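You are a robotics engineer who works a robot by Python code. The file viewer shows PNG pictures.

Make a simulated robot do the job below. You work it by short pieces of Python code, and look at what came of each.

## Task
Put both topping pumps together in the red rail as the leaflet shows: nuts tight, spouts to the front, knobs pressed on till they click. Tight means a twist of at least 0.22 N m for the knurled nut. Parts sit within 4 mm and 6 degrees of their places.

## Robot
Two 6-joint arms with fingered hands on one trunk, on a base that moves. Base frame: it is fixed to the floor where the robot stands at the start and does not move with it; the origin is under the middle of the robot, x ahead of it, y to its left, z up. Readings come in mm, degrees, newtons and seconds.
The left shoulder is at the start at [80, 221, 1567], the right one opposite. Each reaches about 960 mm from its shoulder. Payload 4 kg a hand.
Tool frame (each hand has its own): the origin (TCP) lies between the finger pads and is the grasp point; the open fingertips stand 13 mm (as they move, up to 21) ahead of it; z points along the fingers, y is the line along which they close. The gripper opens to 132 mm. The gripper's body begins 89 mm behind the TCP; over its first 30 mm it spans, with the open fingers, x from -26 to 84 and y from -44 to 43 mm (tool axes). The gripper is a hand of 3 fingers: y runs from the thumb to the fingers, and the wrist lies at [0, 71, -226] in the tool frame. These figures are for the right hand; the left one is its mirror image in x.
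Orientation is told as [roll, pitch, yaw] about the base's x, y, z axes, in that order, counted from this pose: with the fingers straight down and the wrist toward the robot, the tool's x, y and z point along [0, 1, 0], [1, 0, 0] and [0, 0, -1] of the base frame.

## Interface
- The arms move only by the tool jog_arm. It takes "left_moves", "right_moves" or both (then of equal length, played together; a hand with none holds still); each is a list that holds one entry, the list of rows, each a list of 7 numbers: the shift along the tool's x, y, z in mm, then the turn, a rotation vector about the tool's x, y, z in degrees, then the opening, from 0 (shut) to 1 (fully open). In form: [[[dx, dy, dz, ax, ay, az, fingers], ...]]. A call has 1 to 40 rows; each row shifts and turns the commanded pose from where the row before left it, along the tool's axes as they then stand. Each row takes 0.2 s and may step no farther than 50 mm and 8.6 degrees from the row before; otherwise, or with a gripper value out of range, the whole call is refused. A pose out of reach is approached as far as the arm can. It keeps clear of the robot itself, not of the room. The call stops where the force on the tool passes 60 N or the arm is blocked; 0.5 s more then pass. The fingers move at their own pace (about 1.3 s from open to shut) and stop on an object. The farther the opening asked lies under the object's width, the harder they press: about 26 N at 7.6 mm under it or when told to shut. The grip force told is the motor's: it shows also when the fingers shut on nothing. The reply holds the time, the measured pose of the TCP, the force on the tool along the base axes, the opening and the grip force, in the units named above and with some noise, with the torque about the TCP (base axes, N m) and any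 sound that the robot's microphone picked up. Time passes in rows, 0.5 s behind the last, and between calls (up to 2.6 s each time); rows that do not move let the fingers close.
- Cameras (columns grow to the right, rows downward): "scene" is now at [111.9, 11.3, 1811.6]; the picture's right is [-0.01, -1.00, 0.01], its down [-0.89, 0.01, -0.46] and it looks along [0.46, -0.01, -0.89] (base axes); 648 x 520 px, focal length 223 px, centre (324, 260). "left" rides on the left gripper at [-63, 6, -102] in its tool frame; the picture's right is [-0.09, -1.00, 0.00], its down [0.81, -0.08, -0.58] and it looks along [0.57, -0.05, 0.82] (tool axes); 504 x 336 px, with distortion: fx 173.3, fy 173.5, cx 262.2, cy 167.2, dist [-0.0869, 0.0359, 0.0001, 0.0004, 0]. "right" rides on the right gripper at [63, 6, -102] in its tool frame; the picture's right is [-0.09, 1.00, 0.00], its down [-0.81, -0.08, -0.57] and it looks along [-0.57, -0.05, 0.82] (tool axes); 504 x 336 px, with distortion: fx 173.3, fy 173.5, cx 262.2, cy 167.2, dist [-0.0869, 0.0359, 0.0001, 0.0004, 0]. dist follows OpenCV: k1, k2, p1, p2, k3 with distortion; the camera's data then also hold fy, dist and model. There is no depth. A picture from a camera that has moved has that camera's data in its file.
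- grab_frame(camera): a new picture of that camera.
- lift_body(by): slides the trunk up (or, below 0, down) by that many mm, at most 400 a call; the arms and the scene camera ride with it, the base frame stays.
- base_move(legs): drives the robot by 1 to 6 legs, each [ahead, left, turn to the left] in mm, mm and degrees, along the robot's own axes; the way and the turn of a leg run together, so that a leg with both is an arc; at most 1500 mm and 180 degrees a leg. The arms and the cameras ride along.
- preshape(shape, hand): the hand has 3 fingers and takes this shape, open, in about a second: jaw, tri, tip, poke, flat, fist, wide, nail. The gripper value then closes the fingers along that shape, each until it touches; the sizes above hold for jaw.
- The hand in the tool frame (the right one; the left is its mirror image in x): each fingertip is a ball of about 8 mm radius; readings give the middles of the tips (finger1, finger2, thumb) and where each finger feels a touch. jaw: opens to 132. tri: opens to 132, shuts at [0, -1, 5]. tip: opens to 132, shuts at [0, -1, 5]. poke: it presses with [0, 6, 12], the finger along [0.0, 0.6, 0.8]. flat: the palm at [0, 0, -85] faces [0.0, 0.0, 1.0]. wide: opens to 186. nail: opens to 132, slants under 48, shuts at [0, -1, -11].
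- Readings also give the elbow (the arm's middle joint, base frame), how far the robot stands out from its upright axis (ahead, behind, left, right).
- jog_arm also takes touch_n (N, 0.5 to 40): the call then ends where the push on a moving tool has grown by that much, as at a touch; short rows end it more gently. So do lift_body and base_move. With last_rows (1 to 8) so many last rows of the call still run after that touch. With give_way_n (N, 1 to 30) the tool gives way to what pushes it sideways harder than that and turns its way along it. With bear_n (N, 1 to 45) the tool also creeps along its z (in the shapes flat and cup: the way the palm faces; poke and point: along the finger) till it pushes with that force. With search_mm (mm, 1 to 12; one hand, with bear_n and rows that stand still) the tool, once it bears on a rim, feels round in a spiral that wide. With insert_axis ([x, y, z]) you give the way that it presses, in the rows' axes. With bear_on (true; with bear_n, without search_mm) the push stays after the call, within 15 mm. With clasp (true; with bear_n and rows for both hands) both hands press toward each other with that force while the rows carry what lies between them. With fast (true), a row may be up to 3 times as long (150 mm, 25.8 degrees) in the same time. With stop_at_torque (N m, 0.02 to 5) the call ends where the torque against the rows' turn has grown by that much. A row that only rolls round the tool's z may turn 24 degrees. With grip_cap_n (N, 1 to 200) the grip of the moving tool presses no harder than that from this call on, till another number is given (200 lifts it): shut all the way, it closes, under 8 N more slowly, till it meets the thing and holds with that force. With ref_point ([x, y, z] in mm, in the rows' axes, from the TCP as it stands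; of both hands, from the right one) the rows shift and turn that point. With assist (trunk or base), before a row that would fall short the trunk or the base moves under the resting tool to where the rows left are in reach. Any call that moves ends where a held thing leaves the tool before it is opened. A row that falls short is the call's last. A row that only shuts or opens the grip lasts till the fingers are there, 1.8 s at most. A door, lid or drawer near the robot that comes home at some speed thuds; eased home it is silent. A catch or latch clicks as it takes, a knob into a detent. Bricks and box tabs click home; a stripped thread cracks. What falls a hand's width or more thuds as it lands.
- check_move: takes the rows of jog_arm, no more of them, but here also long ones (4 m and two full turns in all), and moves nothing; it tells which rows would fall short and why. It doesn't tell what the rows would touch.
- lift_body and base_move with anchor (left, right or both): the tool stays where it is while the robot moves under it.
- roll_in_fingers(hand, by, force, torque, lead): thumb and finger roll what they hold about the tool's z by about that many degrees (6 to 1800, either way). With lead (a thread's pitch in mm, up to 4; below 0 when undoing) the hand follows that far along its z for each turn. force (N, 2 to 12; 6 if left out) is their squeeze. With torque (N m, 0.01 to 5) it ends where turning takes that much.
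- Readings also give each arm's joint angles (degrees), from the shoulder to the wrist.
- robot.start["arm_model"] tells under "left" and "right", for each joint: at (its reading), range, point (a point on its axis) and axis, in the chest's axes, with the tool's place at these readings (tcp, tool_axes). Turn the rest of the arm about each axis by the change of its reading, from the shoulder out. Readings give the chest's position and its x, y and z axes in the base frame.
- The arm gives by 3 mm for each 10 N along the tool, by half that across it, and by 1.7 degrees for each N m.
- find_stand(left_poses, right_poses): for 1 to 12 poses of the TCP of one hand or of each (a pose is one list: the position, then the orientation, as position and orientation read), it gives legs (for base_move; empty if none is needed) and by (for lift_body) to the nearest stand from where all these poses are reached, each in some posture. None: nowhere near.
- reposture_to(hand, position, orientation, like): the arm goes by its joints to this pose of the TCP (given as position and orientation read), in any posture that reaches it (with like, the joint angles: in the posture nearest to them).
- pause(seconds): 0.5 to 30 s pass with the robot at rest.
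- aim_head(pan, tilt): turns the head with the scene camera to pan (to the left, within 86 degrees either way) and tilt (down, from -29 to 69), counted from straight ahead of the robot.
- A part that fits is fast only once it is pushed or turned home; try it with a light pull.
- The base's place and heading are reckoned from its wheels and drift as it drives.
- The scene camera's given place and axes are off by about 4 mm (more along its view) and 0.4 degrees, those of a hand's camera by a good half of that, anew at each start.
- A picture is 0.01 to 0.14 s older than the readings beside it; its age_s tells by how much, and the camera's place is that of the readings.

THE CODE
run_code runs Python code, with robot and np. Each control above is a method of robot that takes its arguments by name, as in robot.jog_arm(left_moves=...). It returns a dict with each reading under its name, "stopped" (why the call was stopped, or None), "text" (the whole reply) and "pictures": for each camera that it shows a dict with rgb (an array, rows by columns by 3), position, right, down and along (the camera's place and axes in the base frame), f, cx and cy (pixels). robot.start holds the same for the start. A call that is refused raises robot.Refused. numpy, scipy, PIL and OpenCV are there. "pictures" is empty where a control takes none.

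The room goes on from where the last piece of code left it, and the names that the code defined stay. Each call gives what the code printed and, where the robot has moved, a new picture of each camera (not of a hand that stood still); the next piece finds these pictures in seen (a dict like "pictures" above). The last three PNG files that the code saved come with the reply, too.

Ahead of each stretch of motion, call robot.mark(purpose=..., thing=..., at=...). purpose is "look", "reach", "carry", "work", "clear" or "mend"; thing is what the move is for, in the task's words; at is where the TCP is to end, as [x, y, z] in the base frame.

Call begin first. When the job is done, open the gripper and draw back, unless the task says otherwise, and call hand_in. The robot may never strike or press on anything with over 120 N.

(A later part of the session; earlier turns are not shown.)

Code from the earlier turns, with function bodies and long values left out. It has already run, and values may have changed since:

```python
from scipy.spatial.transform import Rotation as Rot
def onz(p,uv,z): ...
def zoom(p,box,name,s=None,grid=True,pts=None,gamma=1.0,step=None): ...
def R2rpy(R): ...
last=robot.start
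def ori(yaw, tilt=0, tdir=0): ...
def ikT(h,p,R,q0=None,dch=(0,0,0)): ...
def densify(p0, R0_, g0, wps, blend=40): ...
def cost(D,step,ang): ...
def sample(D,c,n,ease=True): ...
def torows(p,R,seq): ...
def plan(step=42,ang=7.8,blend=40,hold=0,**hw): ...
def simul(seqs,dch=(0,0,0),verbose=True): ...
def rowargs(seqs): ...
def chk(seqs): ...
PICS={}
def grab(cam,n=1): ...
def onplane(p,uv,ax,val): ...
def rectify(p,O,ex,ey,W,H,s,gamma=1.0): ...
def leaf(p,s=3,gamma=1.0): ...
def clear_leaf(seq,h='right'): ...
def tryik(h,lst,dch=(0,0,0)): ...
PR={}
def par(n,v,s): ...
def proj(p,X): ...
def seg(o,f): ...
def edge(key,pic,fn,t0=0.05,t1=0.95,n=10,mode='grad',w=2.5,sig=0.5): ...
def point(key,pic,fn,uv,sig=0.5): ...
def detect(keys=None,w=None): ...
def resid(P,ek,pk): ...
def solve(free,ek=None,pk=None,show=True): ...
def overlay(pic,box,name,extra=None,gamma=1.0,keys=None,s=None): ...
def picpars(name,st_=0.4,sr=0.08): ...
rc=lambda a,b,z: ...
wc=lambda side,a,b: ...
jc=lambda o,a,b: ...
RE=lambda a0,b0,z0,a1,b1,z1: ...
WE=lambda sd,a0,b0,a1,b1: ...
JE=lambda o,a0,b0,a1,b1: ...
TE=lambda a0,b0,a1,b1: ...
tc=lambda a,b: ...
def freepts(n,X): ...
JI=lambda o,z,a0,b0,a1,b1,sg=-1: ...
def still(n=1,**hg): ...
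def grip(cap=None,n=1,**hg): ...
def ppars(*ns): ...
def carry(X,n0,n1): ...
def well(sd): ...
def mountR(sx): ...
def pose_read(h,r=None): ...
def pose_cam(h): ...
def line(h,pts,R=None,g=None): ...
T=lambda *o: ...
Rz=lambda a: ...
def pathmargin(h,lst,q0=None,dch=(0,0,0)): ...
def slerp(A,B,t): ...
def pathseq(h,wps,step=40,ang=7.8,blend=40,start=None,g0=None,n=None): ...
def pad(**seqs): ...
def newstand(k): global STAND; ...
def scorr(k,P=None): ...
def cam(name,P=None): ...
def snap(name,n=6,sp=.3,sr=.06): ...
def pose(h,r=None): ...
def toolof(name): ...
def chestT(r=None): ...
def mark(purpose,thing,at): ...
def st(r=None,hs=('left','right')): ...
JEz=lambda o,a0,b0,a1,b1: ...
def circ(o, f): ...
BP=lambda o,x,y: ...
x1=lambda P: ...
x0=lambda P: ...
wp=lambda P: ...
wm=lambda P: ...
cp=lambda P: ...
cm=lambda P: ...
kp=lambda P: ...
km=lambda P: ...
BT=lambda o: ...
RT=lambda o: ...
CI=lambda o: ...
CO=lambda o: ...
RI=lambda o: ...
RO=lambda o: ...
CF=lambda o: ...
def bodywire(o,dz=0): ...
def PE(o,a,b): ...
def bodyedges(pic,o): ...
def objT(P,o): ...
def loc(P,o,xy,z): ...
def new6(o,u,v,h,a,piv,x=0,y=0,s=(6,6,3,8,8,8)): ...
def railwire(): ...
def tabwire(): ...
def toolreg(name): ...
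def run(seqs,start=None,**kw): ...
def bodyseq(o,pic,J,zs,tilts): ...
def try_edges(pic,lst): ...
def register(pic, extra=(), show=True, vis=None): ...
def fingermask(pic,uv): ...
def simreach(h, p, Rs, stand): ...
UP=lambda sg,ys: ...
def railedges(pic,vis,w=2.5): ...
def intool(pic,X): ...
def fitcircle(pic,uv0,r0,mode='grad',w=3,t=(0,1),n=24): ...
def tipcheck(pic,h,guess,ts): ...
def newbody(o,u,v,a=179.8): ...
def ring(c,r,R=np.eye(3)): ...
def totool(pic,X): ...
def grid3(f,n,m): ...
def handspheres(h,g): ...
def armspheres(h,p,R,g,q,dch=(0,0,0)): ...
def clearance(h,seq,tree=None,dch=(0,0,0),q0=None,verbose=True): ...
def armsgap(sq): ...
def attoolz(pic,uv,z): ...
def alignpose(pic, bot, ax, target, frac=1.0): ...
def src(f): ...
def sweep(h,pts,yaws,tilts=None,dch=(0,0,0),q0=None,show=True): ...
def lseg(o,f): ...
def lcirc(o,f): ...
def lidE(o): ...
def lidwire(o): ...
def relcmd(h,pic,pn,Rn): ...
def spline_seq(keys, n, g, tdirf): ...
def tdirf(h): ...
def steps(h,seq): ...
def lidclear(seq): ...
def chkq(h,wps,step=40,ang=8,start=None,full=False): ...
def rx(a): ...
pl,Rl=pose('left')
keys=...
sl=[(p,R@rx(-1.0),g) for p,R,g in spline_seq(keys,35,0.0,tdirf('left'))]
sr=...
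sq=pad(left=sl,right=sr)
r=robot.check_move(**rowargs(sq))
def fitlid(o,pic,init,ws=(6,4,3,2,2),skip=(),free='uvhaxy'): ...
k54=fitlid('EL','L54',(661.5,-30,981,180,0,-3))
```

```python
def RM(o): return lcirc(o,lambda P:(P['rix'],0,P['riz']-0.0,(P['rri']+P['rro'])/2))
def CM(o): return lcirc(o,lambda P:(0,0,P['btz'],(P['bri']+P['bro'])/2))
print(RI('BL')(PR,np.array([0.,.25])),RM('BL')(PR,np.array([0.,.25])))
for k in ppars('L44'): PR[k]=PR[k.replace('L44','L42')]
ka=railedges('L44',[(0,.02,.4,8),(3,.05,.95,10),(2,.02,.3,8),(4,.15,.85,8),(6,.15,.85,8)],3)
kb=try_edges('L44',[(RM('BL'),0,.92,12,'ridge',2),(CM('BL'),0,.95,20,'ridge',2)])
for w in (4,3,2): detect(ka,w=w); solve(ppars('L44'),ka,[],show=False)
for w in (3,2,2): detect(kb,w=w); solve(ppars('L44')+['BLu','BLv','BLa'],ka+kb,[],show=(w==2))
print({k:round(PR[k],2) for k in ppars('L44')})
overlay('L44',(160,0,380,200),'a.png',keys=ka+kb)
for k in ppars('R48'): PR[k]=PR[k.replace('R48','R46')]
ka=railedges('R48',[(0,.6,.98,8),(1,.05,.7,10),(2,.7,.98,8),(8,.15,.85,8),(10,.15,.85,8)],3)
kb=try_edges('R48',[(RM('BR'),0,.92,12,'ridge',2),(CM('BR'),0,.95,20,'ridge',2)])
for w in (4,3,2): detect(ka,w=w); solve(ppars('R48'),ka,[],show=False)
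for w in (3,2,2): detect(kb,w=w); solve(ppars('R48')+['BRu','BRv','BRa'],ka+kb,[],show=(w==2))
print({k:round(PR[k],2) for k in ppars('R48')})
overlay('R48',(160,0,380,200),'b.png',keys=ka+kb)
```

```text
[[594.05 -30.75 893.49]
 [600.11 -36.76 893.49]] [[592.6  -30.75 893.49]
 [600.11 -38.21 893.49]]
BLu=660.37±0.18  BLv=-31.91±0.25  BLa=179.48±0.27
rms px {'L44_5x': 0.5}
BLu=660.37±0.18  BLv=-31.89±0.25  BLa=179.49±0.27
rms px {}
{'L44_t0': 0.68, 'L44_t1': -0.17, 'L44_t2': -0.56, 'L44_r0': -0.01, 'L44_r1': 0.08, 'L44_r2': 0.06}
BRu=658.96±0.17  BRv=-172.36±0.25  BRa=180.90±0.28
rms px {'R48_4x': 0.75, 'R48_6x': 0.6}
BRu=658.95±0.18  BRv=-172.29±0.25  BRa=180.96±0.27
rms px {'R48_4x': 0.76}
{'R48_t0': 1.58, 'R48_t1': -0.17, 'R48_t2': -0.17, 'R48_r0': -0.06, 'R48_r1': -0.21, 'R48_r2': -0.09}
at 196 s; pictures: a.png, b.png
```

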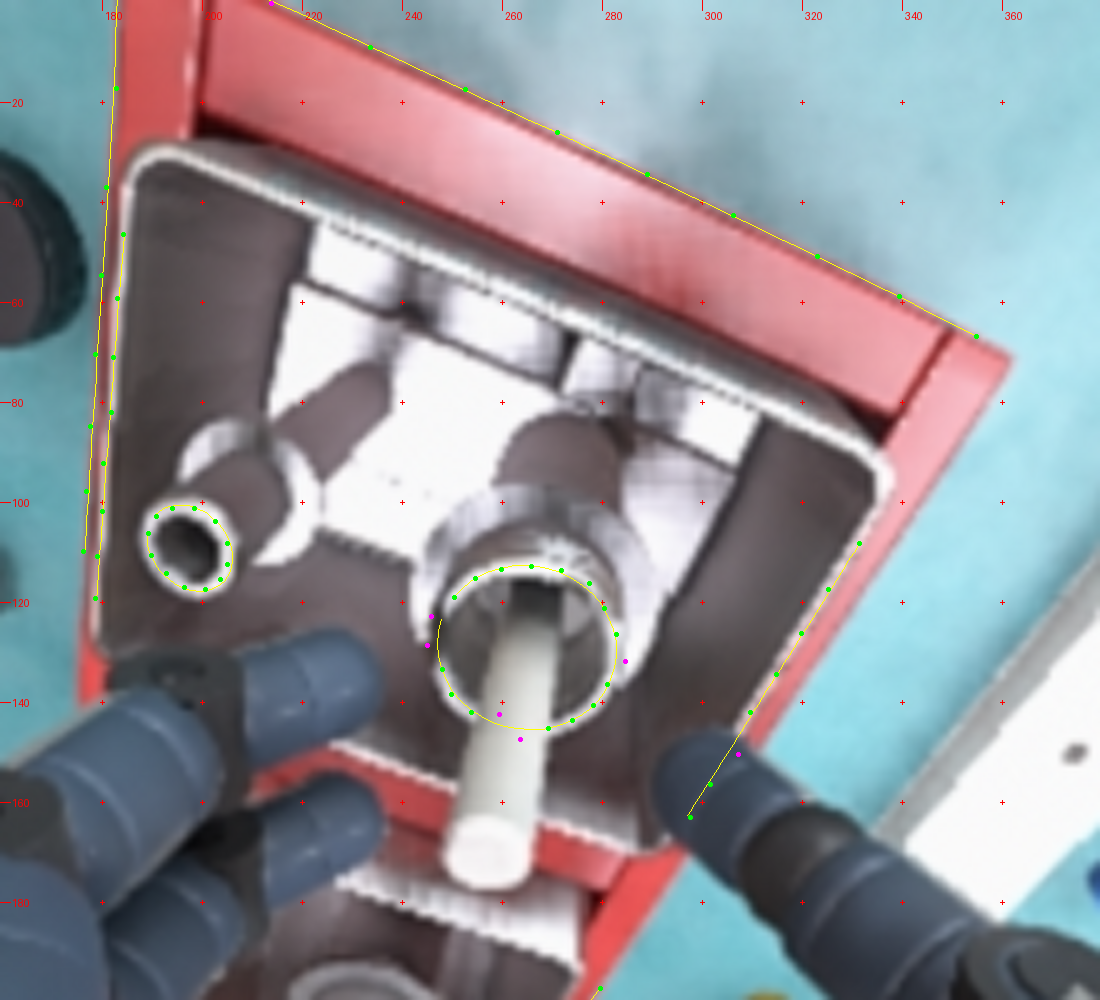

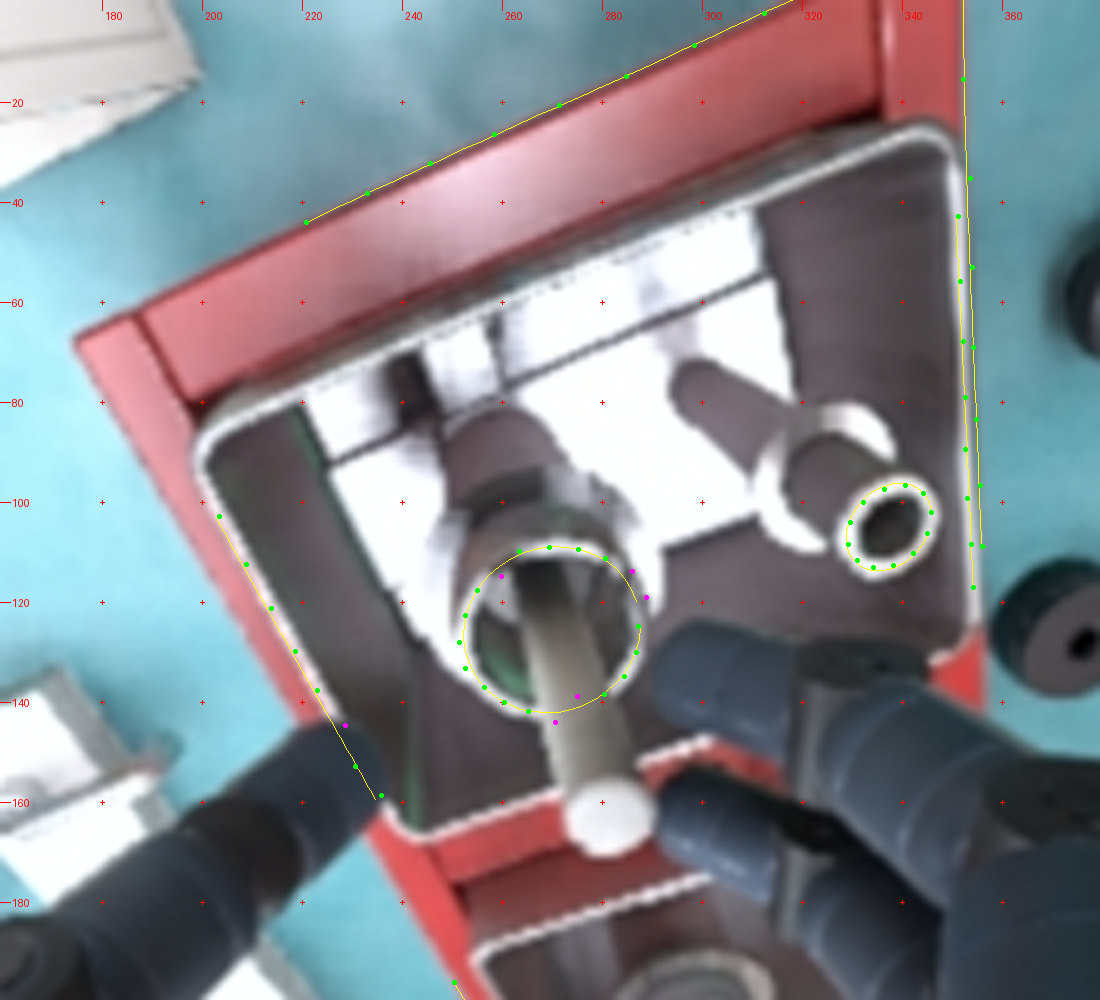

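```python
ka=railedges('L54',[(2,.76,.98,8),(10,.1,.65,8),(11,.1,.9,8)],4)
kb=try_edges('L54',[(RM('BR'),0,.92,12,'ridge',2),(CM('BR'),0,.95,20,'ridge',2),(RM('BL'),0.3,.7,7,'ridge',2)])
PR['L54_t0']=2.;PR['L54_t1']=1.
for w in (4,3,2,2): detect(ka+kb,w=w); solve(ppars('L54'),ka+kb,[],show=(w==2))
print({k:round(PR[k],2) for k in ppars('L54')})
detect(k54,w=3); solve(['EL'+c for c in 'uvhaxy'],k54,[],show=False);detect(k54,w=2); solve(['EL'+c for c in 'uvhaxy'],k54,[])
overlay('L54',(230,20,470,200),'a.png',extra=[CI('BL')(PR,np.linspace(0,1,30))]+list(railwire()),keys=ka+kb)
print(onz(cam('L54'),(267.3,115.2),945),onz(cam('L54'),(418,132.8),945))
```

```text
rms px {'L54_10x': 1.1, 'L54_11x': 0.72, 'L54_12x': 0.57, 'L54_13x': 0.68, 'L54_14x': 0.63}

rms px {'L54_10x': 1.09, 'L54_11x': 0.72, 'L54_12x': 0.57, 'L54_13x': 0.68, 'L54_14x': 0.62}
{'L54_t0': 1.37, 'L54_t1': 0.13, 'L54_t2': -0.3, 'L54_r0': 0.23, 'L54_r1': 0.07, 'L54_r2': -0.08}
ELu=664.67±0.07  ELv=-31.97±0.10  ELh=979.80±0.13  ELa=179.77±0.07  ELx=0.15±0.23  ELy=-3.23±0.13
rms px {'L54_7x': 0.69}
[660.62 -31.89 945.  ] [ 659.53 -169.21  945.  ]
at 196 s; pictures: a.png
```

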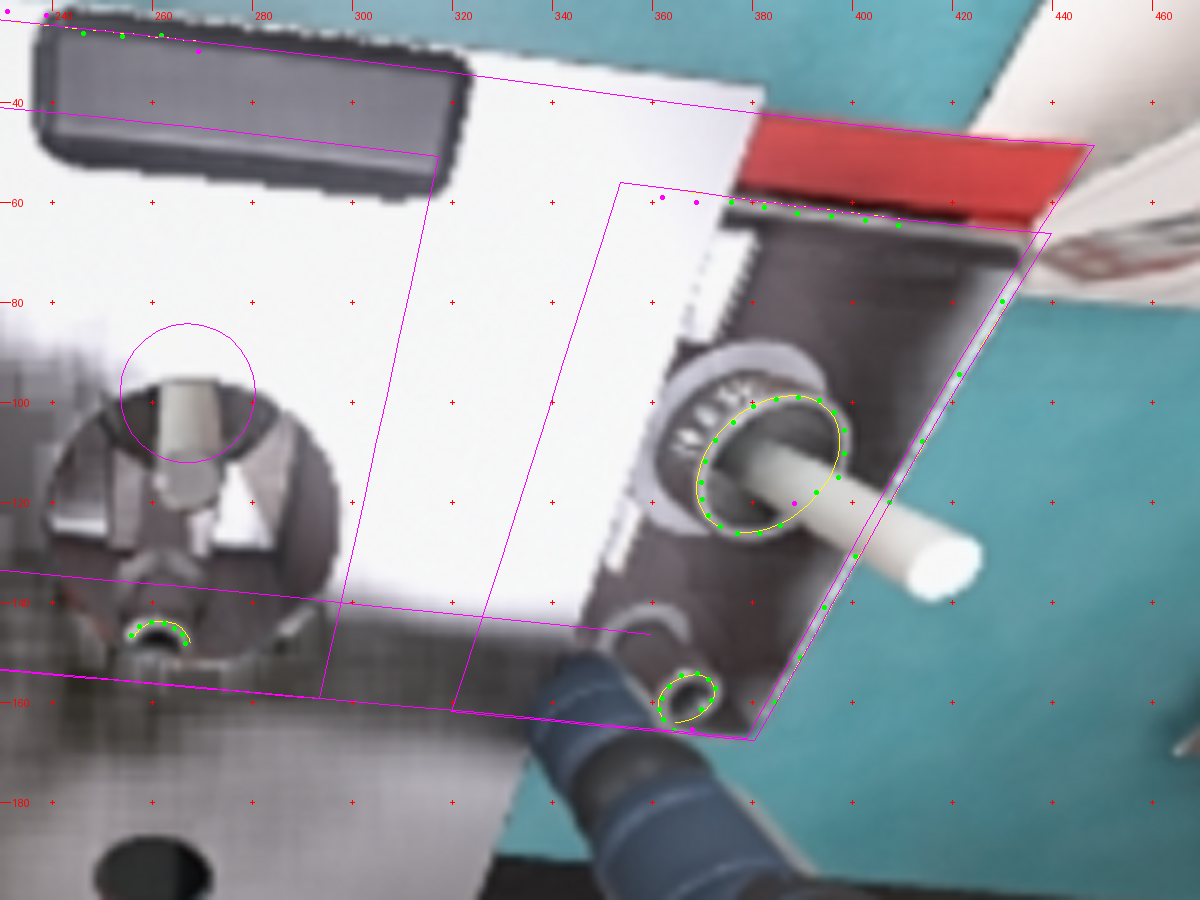

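```python
ka=railedges('L54',[(2,.02,.24,8),(10,.35,.9,8),(11,.1,.9,8)],4)
for w in (3,2,2): detect(ka+kb,w=w); solve(ppars('L54'),ka+kb,[],show=(w==2))
print({k:round(PR[k],2) for k in ppars('L54')})
detect(k54,w=3); solve(['EL'+c for c in 'uvhaxy'],k54,[],show=False);detect(k54,w=2); solve(['EL'+c for c in 'uvhaxy'],k54,[])
overlay('L54',(230,20,470,200),'a.png',extra=[CI('BL')(PR,np.linspace(0,1,30))],keys=ka+kb)
print(onz(cam('L54'),(267.3,115.2),945),onz(cam('L54'),(418,132.8),945))
new6('DR',565,-593,751.5,-2,0,s=(8,8,5,5,0.1,0.1))
E=lidE('DR')
kr=try_edges('R54',[(E[i],.05,.95,8,'grad',3) for i in range(4)]+[(E[4],0,.94,16,'grad',3),(E[5],0,.9,10,'grad',3)])
for w in (6,4,3,2): detect(kr,w=w); solve(['DRu','DRv','DRh','DRa'],kr,[],show=(w==2))
overlay('R54',(180,10,350,190),'b.png',extra=lidwire('DR'),keys=kr)
```

```text
rms px {'L54_16x': 1.46, 'L54_17x': 0.74, 'L54_12x': 0.61, 'L54_13x': 0.65, 'L54_14x': 0.64}

rms px {'L54_16x': 1.47, 'L54_17x': 0.72, 'L54_12x': 0.63, 'L54_13x': 0.66, 'L54_14x': 0.64}
{'L54_t0': 1.27, 'L54_t1': 0.12, 'L54_t2': -0.39, 'L54_r0': 0.2, 'L54_r1': 0.08, 'L54_r2': -0.1}
ELu=664.53±0.07  ELv=-32.00±0.10  ELh=979.71±0.13  ELa=179.80±0.07  ELx=0.16±0.23  ELy=-3.29±0.13
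rms px {'L54_7x': 0.71}
[660.47 -31.92 945.  ] [ 659.43 -169.18  945.  ]
DRu=565.27±0.11  DRv=-593.93±0.11  DRh=752.19±0.30  DRa=-2.18±0.14
rms px {}
at 196 s; pictures: a.png, b.png
```

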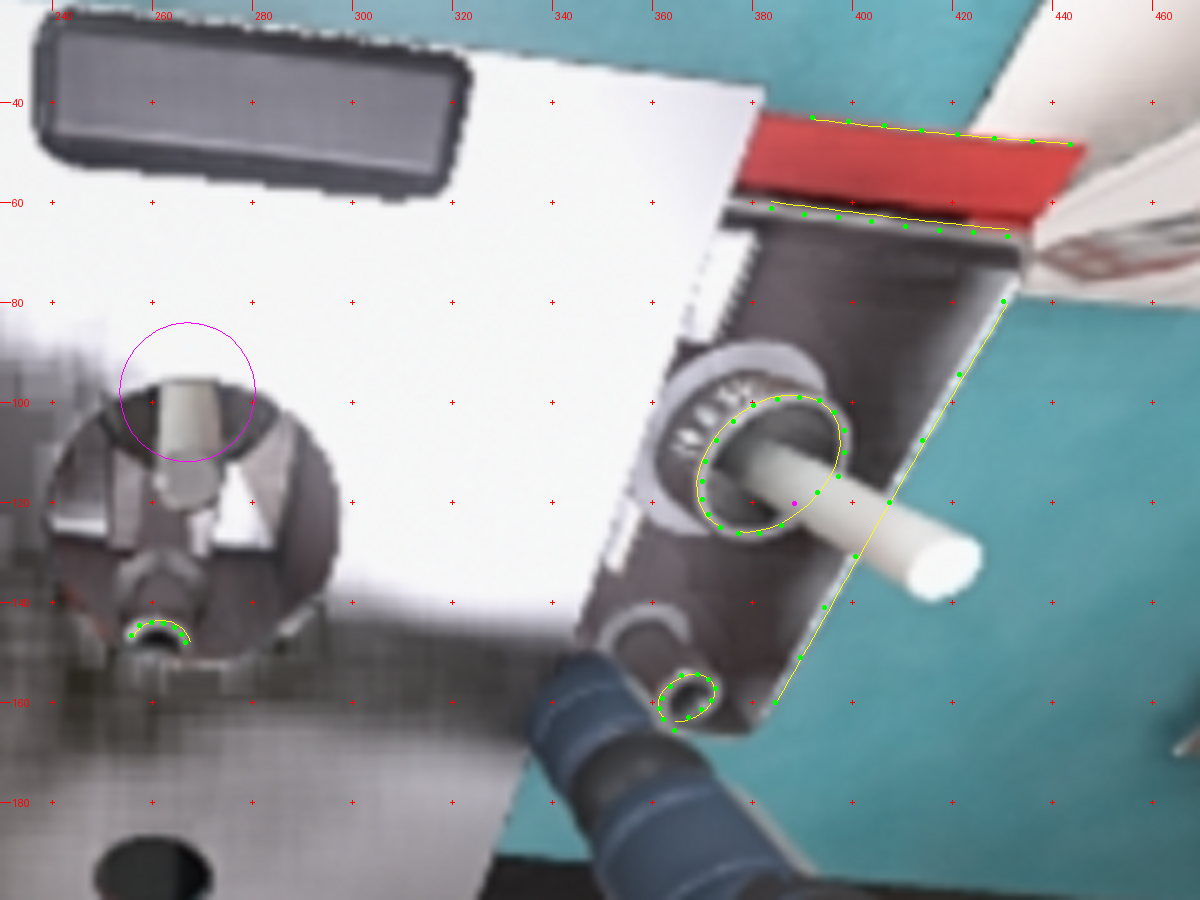

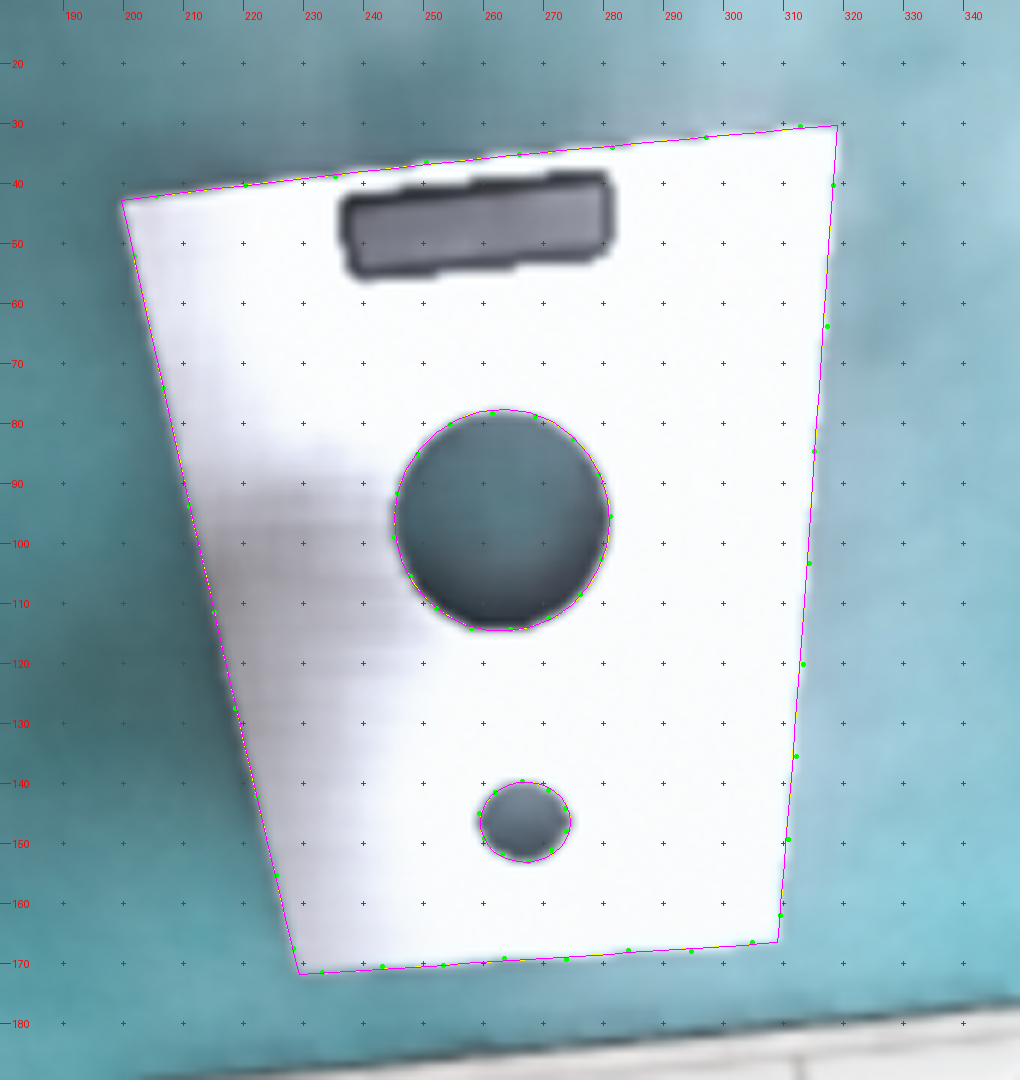

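```python
def objpose(o):
    R=Rz(PR[o+'a'])@Rot.from_euler('xy',[PR[o+'x'],PR[o+'y']],degrees=True).as_matrix()
    return np.array([PR[o+'u'],PR[o+'v'],PR[o+'h']]),R
def bring(h,pic,o,pt,Rt):
    po,Ro=objpose(o); preg,Rreg=toolreg(pic)
    D=Rt@Ro.T
    return relcmd(h,pic,np.array(pt)+D@(preg-po),D@Rreg)
print(loc(PR,'EL',[60,0],0),objpose('EL')[0]+objpose('EL')[1]@[60,0,0])
pL,RL=bring('left','L54','EL',(660.4,-31.9,900),Rz(179.5))
print(pL,R2rpy(RL))
cR=loc(PR,'DR',[16.5,0],0)[0]
pR,RR=relcmd('right','R54',np.array([cR[0],cR[1],758.0]),ori(90+PR['DRa'])@rx(-1.0))
print(pR,R2rpy(RR))
pl,Rl=pose('left')
sl=[(np.r_[(pl[:2]+pL[:2])/2,pl[2]-6],slerp(Rl,RL,.5),0.0),(np.r_[pL[:2],pl[2]-16],RL,0.0)]+[(np.r_[pL[:2],z],RL,0.0) for z in np.linspace(pl[2]-16,pL[2],7)[1:]]
sr=line('right',[(np.r_[pR[:2],790],25),(pR,8)],RR,1.0)['right']
sq=pad(left=sl,right=sr); simul(sq)
mark('carry','left lid',pL)
run(sq,touch_n=3)
snap('L55');snap('R55')
zoom(PICS['L55'],(160,0,460,260),'a.png');zoom(PICS['R55'],(110,0,410,260),'b.png')
```

```text
[[604.63 -31.79 983.15]] [604.63 -31.79 983.15]
[637.08 -30.7  903.36] [-3.06 -1.01 89.44]
[ 581.76 -594.55  758.  ] [-0.   -1.   87.82]
left rows 8 min margin 13.1 at 0 [-8, -13, 0, 126, 40, -102, 110] max err 0.0 end [-9, -16, 0, 116, 39, -90, 100]
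right rows 8 min margin 46.9 at 0 [36, -14, 0, 100, -35, -66, -114] max err 0.0 end [36, -12, 0, 89, -38, -59, -108]
left p [636.6 -30.7 902.8] rpy [-2.8 -0.9 89.3] F [-0.6 -0.  -2. ] T [-0.01 -0.01 -0.01] w 103.5 gf 18.5 q [-11, -18, 0, 118, 38, -89, 102] touch [[-12.2, 55.1, 4.6], [12.4, 55.2, 5.6], [0.1, -54.4, 2.8]]
right p [ 580.4 -593.5  757.7] rpy [ 0.  -1.  87.6] F [ 0.1  1.  -0.4] T [ 0.02 -0.01  0.02] w 131.6 gf 0.1 q [38, -12, 0, 89, -38, -57, -109] touch None
t 201.0 stopped None chest z 1481.8
at 201 s; pictures: scene, right, left, a.png, b.png
```

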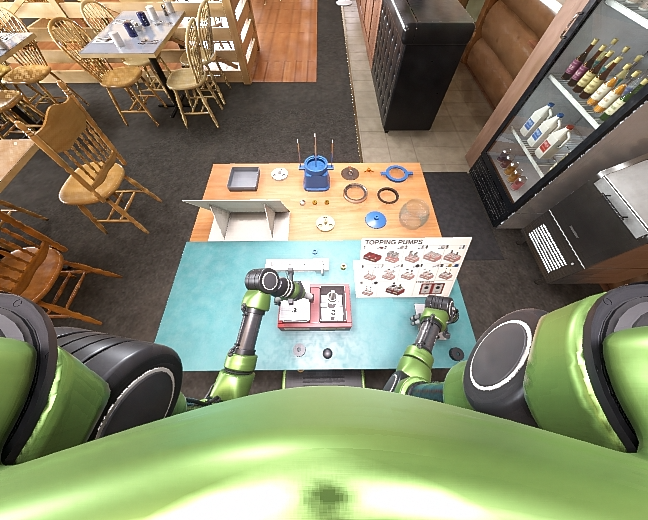

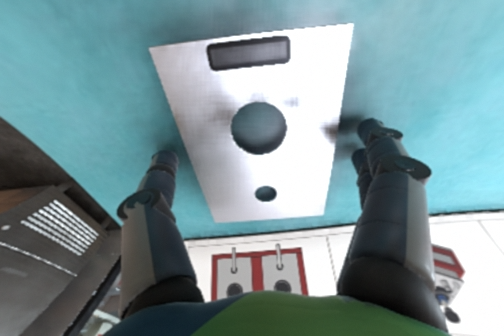

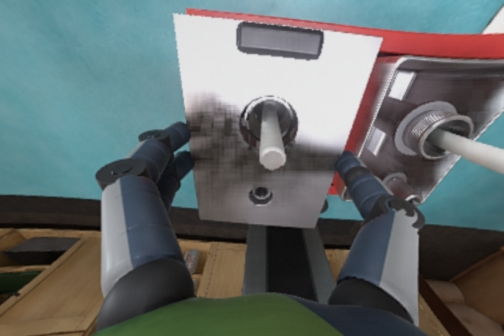

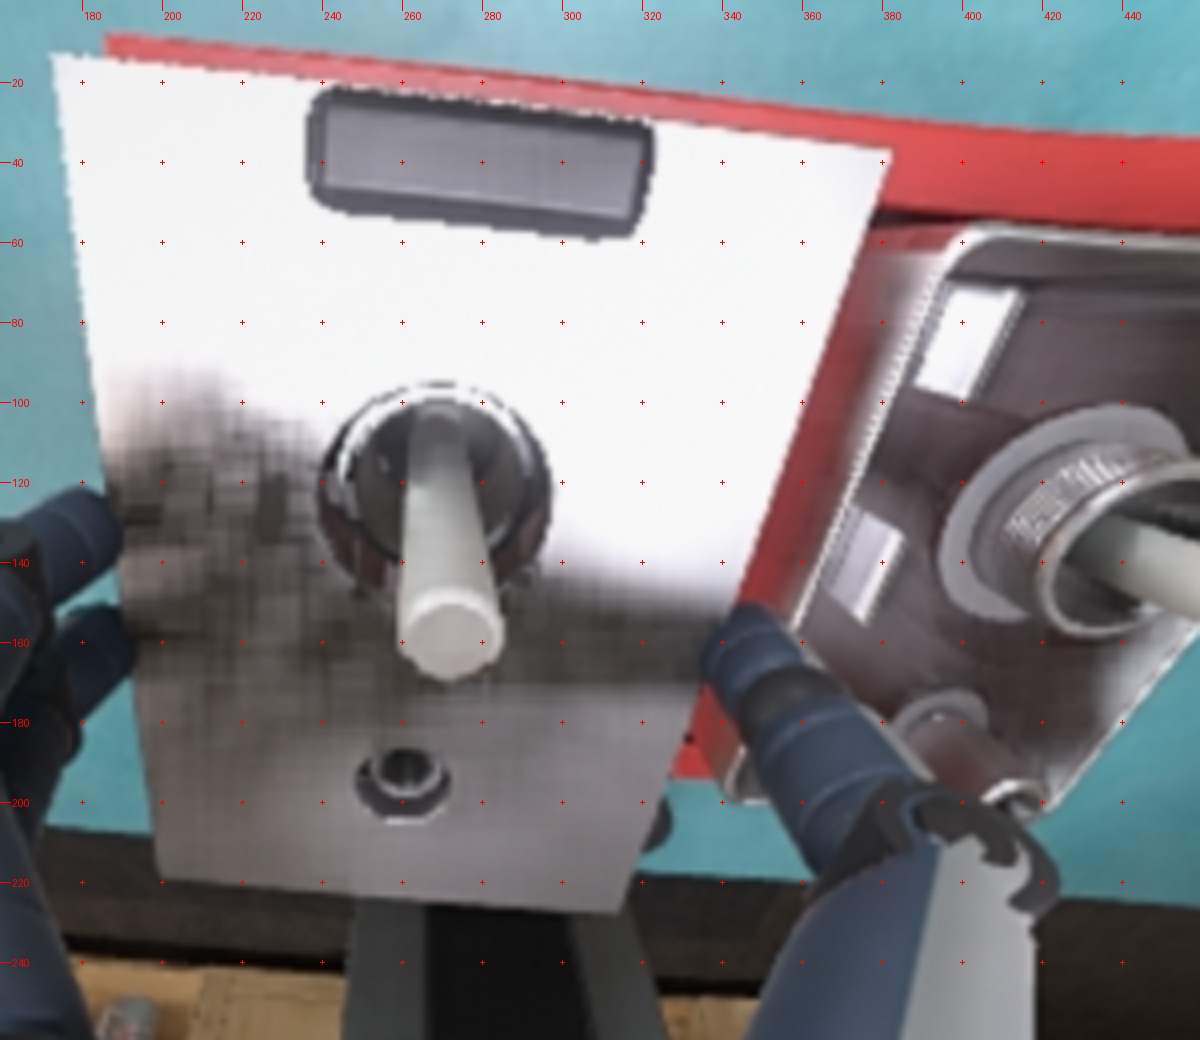

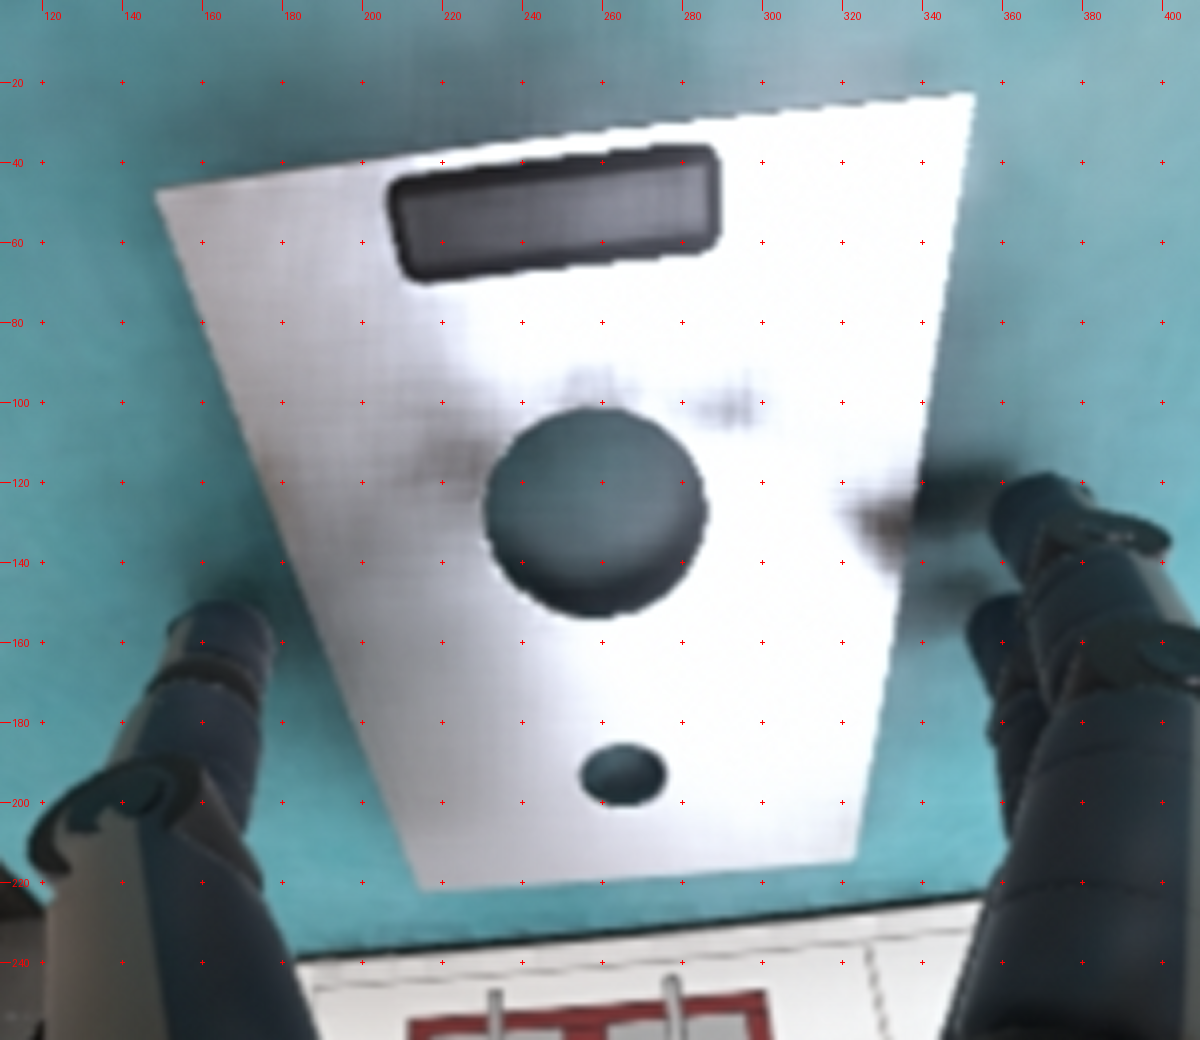

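```python
for k in ppars('L55'): PR[k]=PR[k.replace('L55','L54')]
ka=railedges('L55',[(2,.1,.95,14)],4)
kb=try_edges('L55',[(RM('BL'),0,.92,12,'ridge',2),(CM('BL'),0.27,.73,12,'ridge',2),(CM('BR'),0.1,.6,10,'ridge',2)])
for w in (3,2,2): detect(ka+kb,w=w); solve(ppars('L55'),ka+kb,[],show=(w==2))
print({k:round(PR[k],2) for k in ppars('L55')})
k55=fitlid('FL','L55',(660.4,-31.9,899.5,179.5,0,0),ws=(4,3,2,2),skip=(7,))
overlay('L55',(220,80,320,220),'a.png',extra=lidwire('FL')+[CO('BL')(PR,np.linspace(0,1,30)),RO('BL')(PR,np.linspace(0,1,30))],keys=ka+kb+k55)
overlay('L55',(160,0,500,260),'b.png',extra=lidwire('FL')+list(railwire()),keys=ka+kb)
print('small hole',loc(PR,'FL',[PR['ls'],0],0),'riser',loc(PR,'BL',[PR['rix'],0],PR['riz']))
```

```text
rms px {'L55_3x': 0.91}

rms px {'L55_3x': 0.73}
{'L55_t0': 1.92, 'L55_t1': 0.35, 'L55_t2': 0.22, 'L55_r0': 0.24, 'L55_r1': 0.03, 'L55_r2': -0.08}
FLu=660.27±0.08  FLv=-31.50±0.15  FLh=900.14±0.14  FLa=179.29±0.07  FLx=0.46±0.29  FLy=-0.18±0.14
rms px {'L55_11x': 0.61}
small hole [[600.38 -30.76 900.33]] riser [[600.1  -31.36 893.49]]
at 201 s; pictures: a.png, b.png
```

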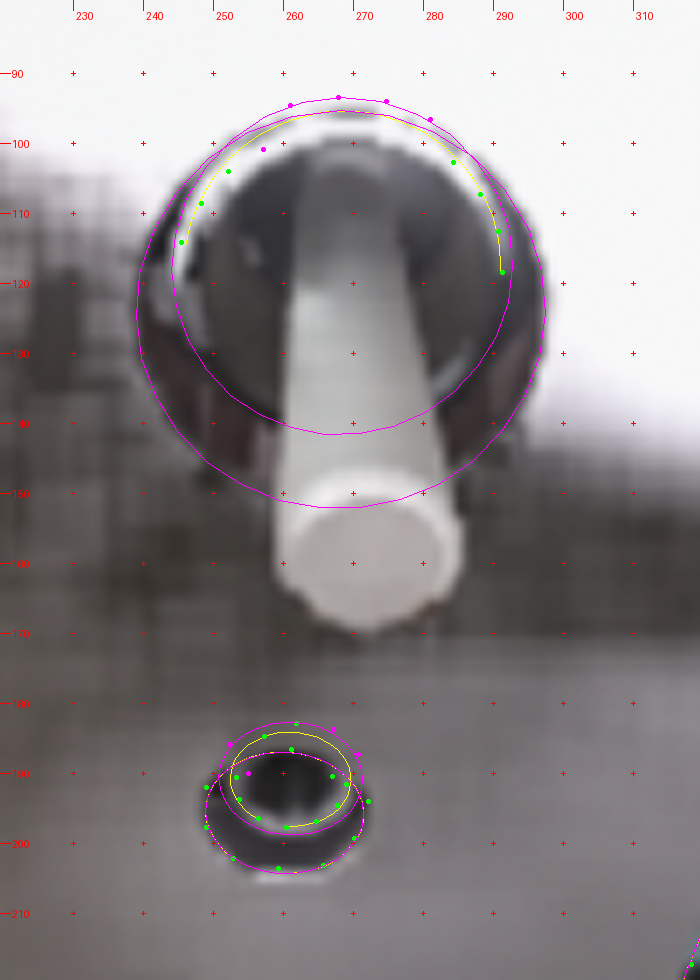

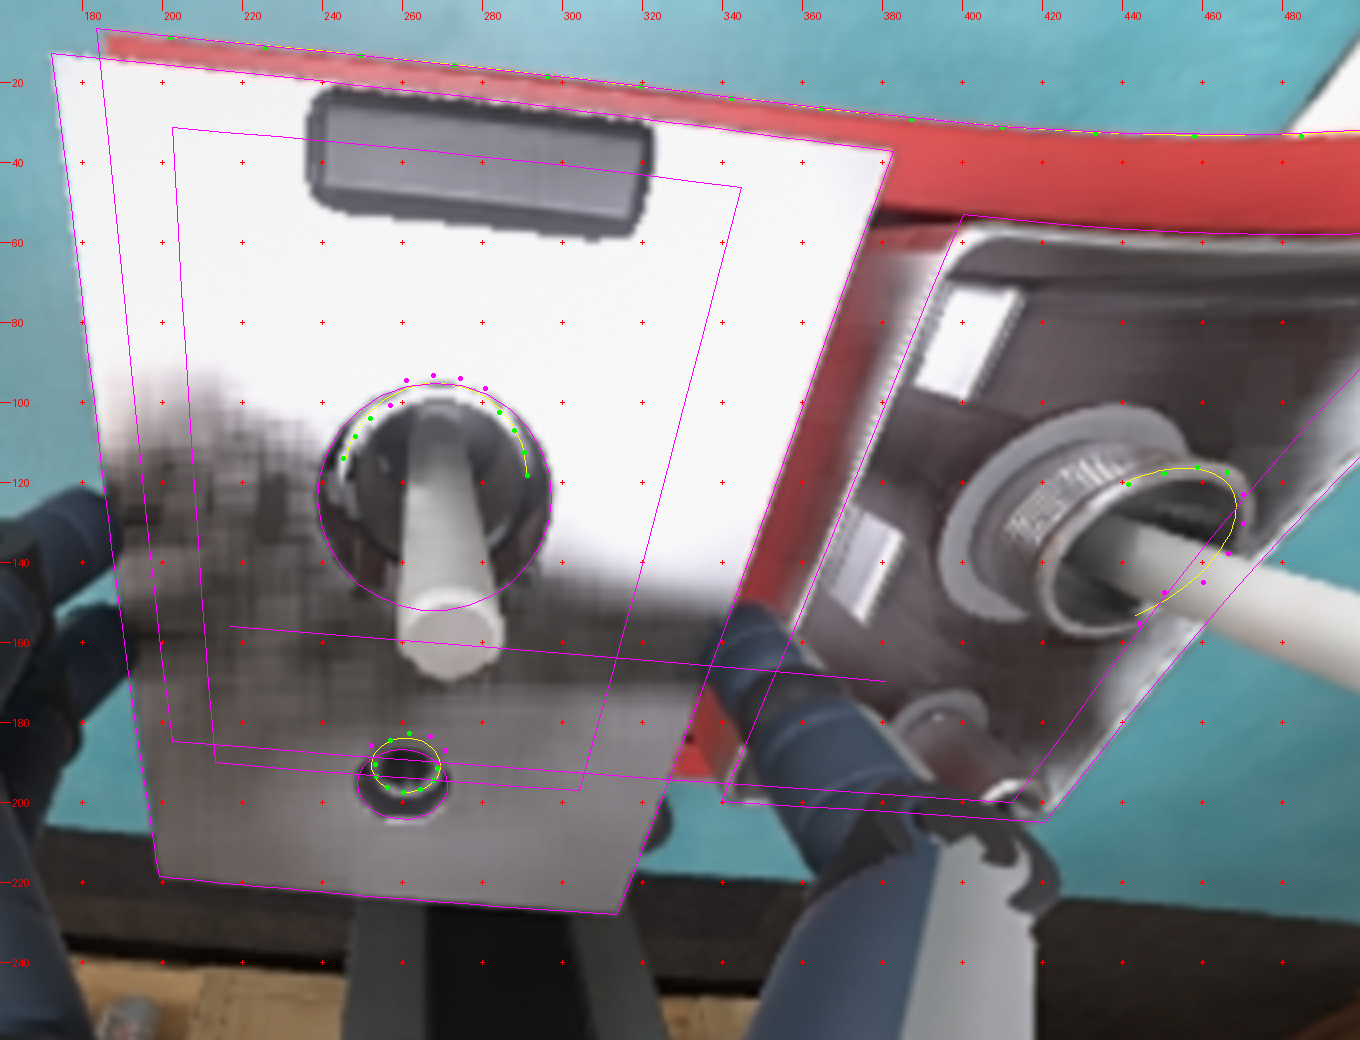

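```python
zoom(PICS['L55'],(230,88,305,160),'a.png',gamma=1.0)
zoom(PICS['L55'],(242,178,280,212),'b.png',gamma=0.7)
C=cam('L55')
for nm,pts,z in (('neck ridge',[(268,97.5),(245.6,116),(290.6,118),(252,103.5),(284,103)],884.4),):
    X=np.array([onz(C,p,z) for p in pts]); A=np.c_[2*X[:,:2],np.ones(len(X))]; s=np.linalg.lstsq(A,(X[:,:2]**2).sum(1),rcond=None)[0]
    print(nm,s[:2],np.sqrt(s[2]+s[0]**2+s[1]**2))
```

```text
neck ridge [659.04 -31.74] 16.75274096054659
at 201 s; pictures: a.png, b.png
```

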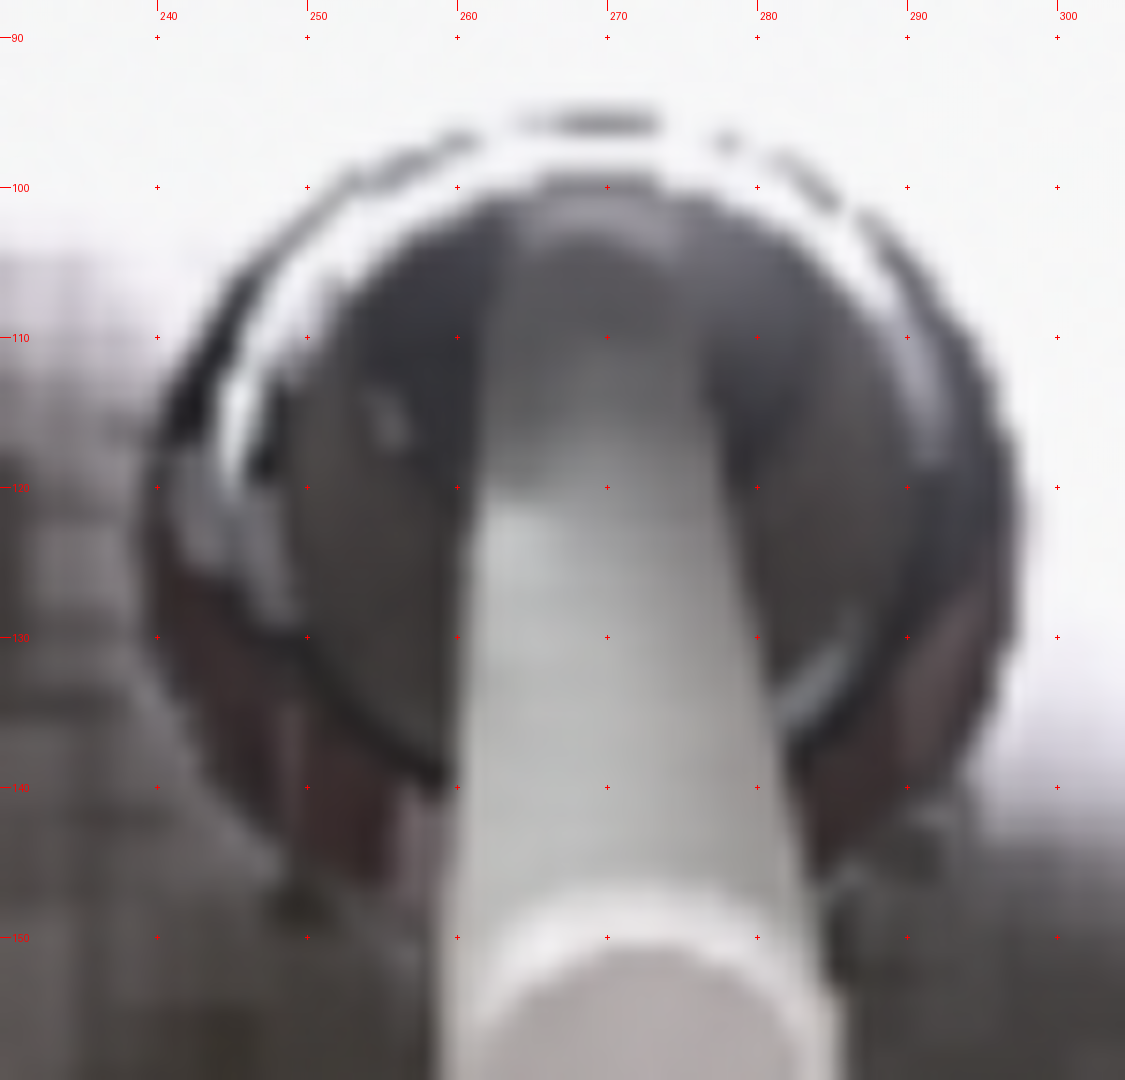

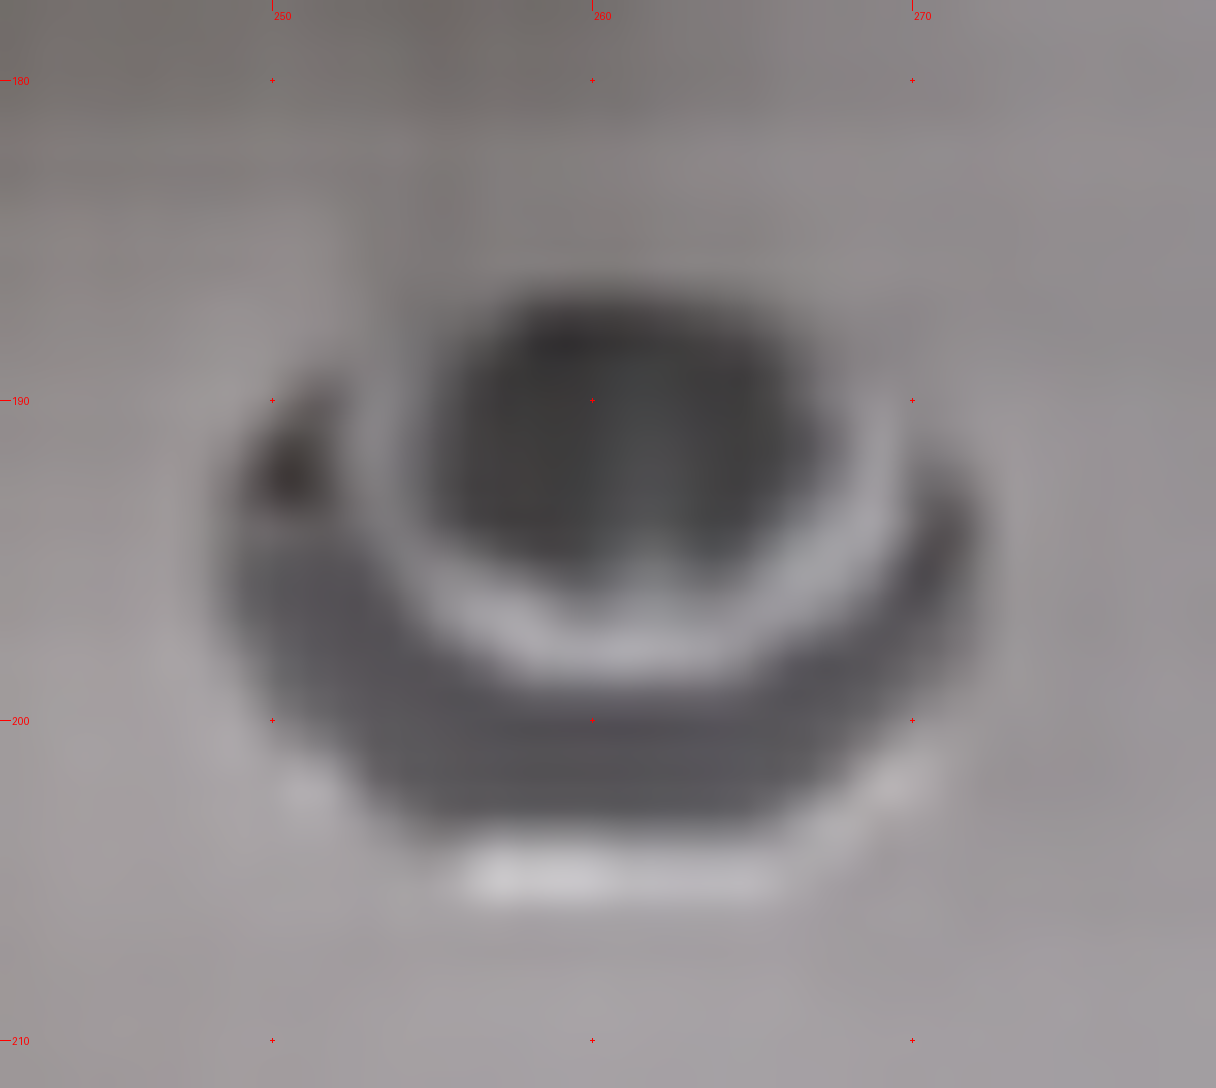

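```python
pl,Rl=pose('left')
d=np.array([-0.5,-0.4,0]); d2=np.array([0.9,0.0,0])
sq=line('left',[(pl+d+[0,0,-3],3),(pl+d+[0,0,-19],2.7),(pl+d2+[0,0,-24],2.5),(pl+d2+[0,0,-38],2)])
run(sq,touch_n=2.5)
print(last['left_touch'])
snap('L56')
zoom(PICS['L56'],(160,0,460,260),'a.png')
```

```text
left p [639.1 -31.2 872.7] rpy [-2.7 -1.  89.4] F [-0.9  0.4 -1.7] T [ 0.01  0.05 -0.01] w 102.8 gf 18.0 q [-11, -17, 0, 112, 38, -85, 99] touch [[-12.7, 55.0, 5.0], [12.0, 55.0, 5.9], [0.2, -55.6, 1.8]]
t 204.8 stopped stopped in row 17 (left hand): the force on the tool changed by as much as was asked; the commanded pose now lies on the row's line, as far along as the tool got chest z 1481.7
[[-12.7, 55.0, 5.0], [12.0, 55.0, 5.9], [0.2, -55.6, 1.8]]
at 205 s; pictures: scene, left, a.png
```

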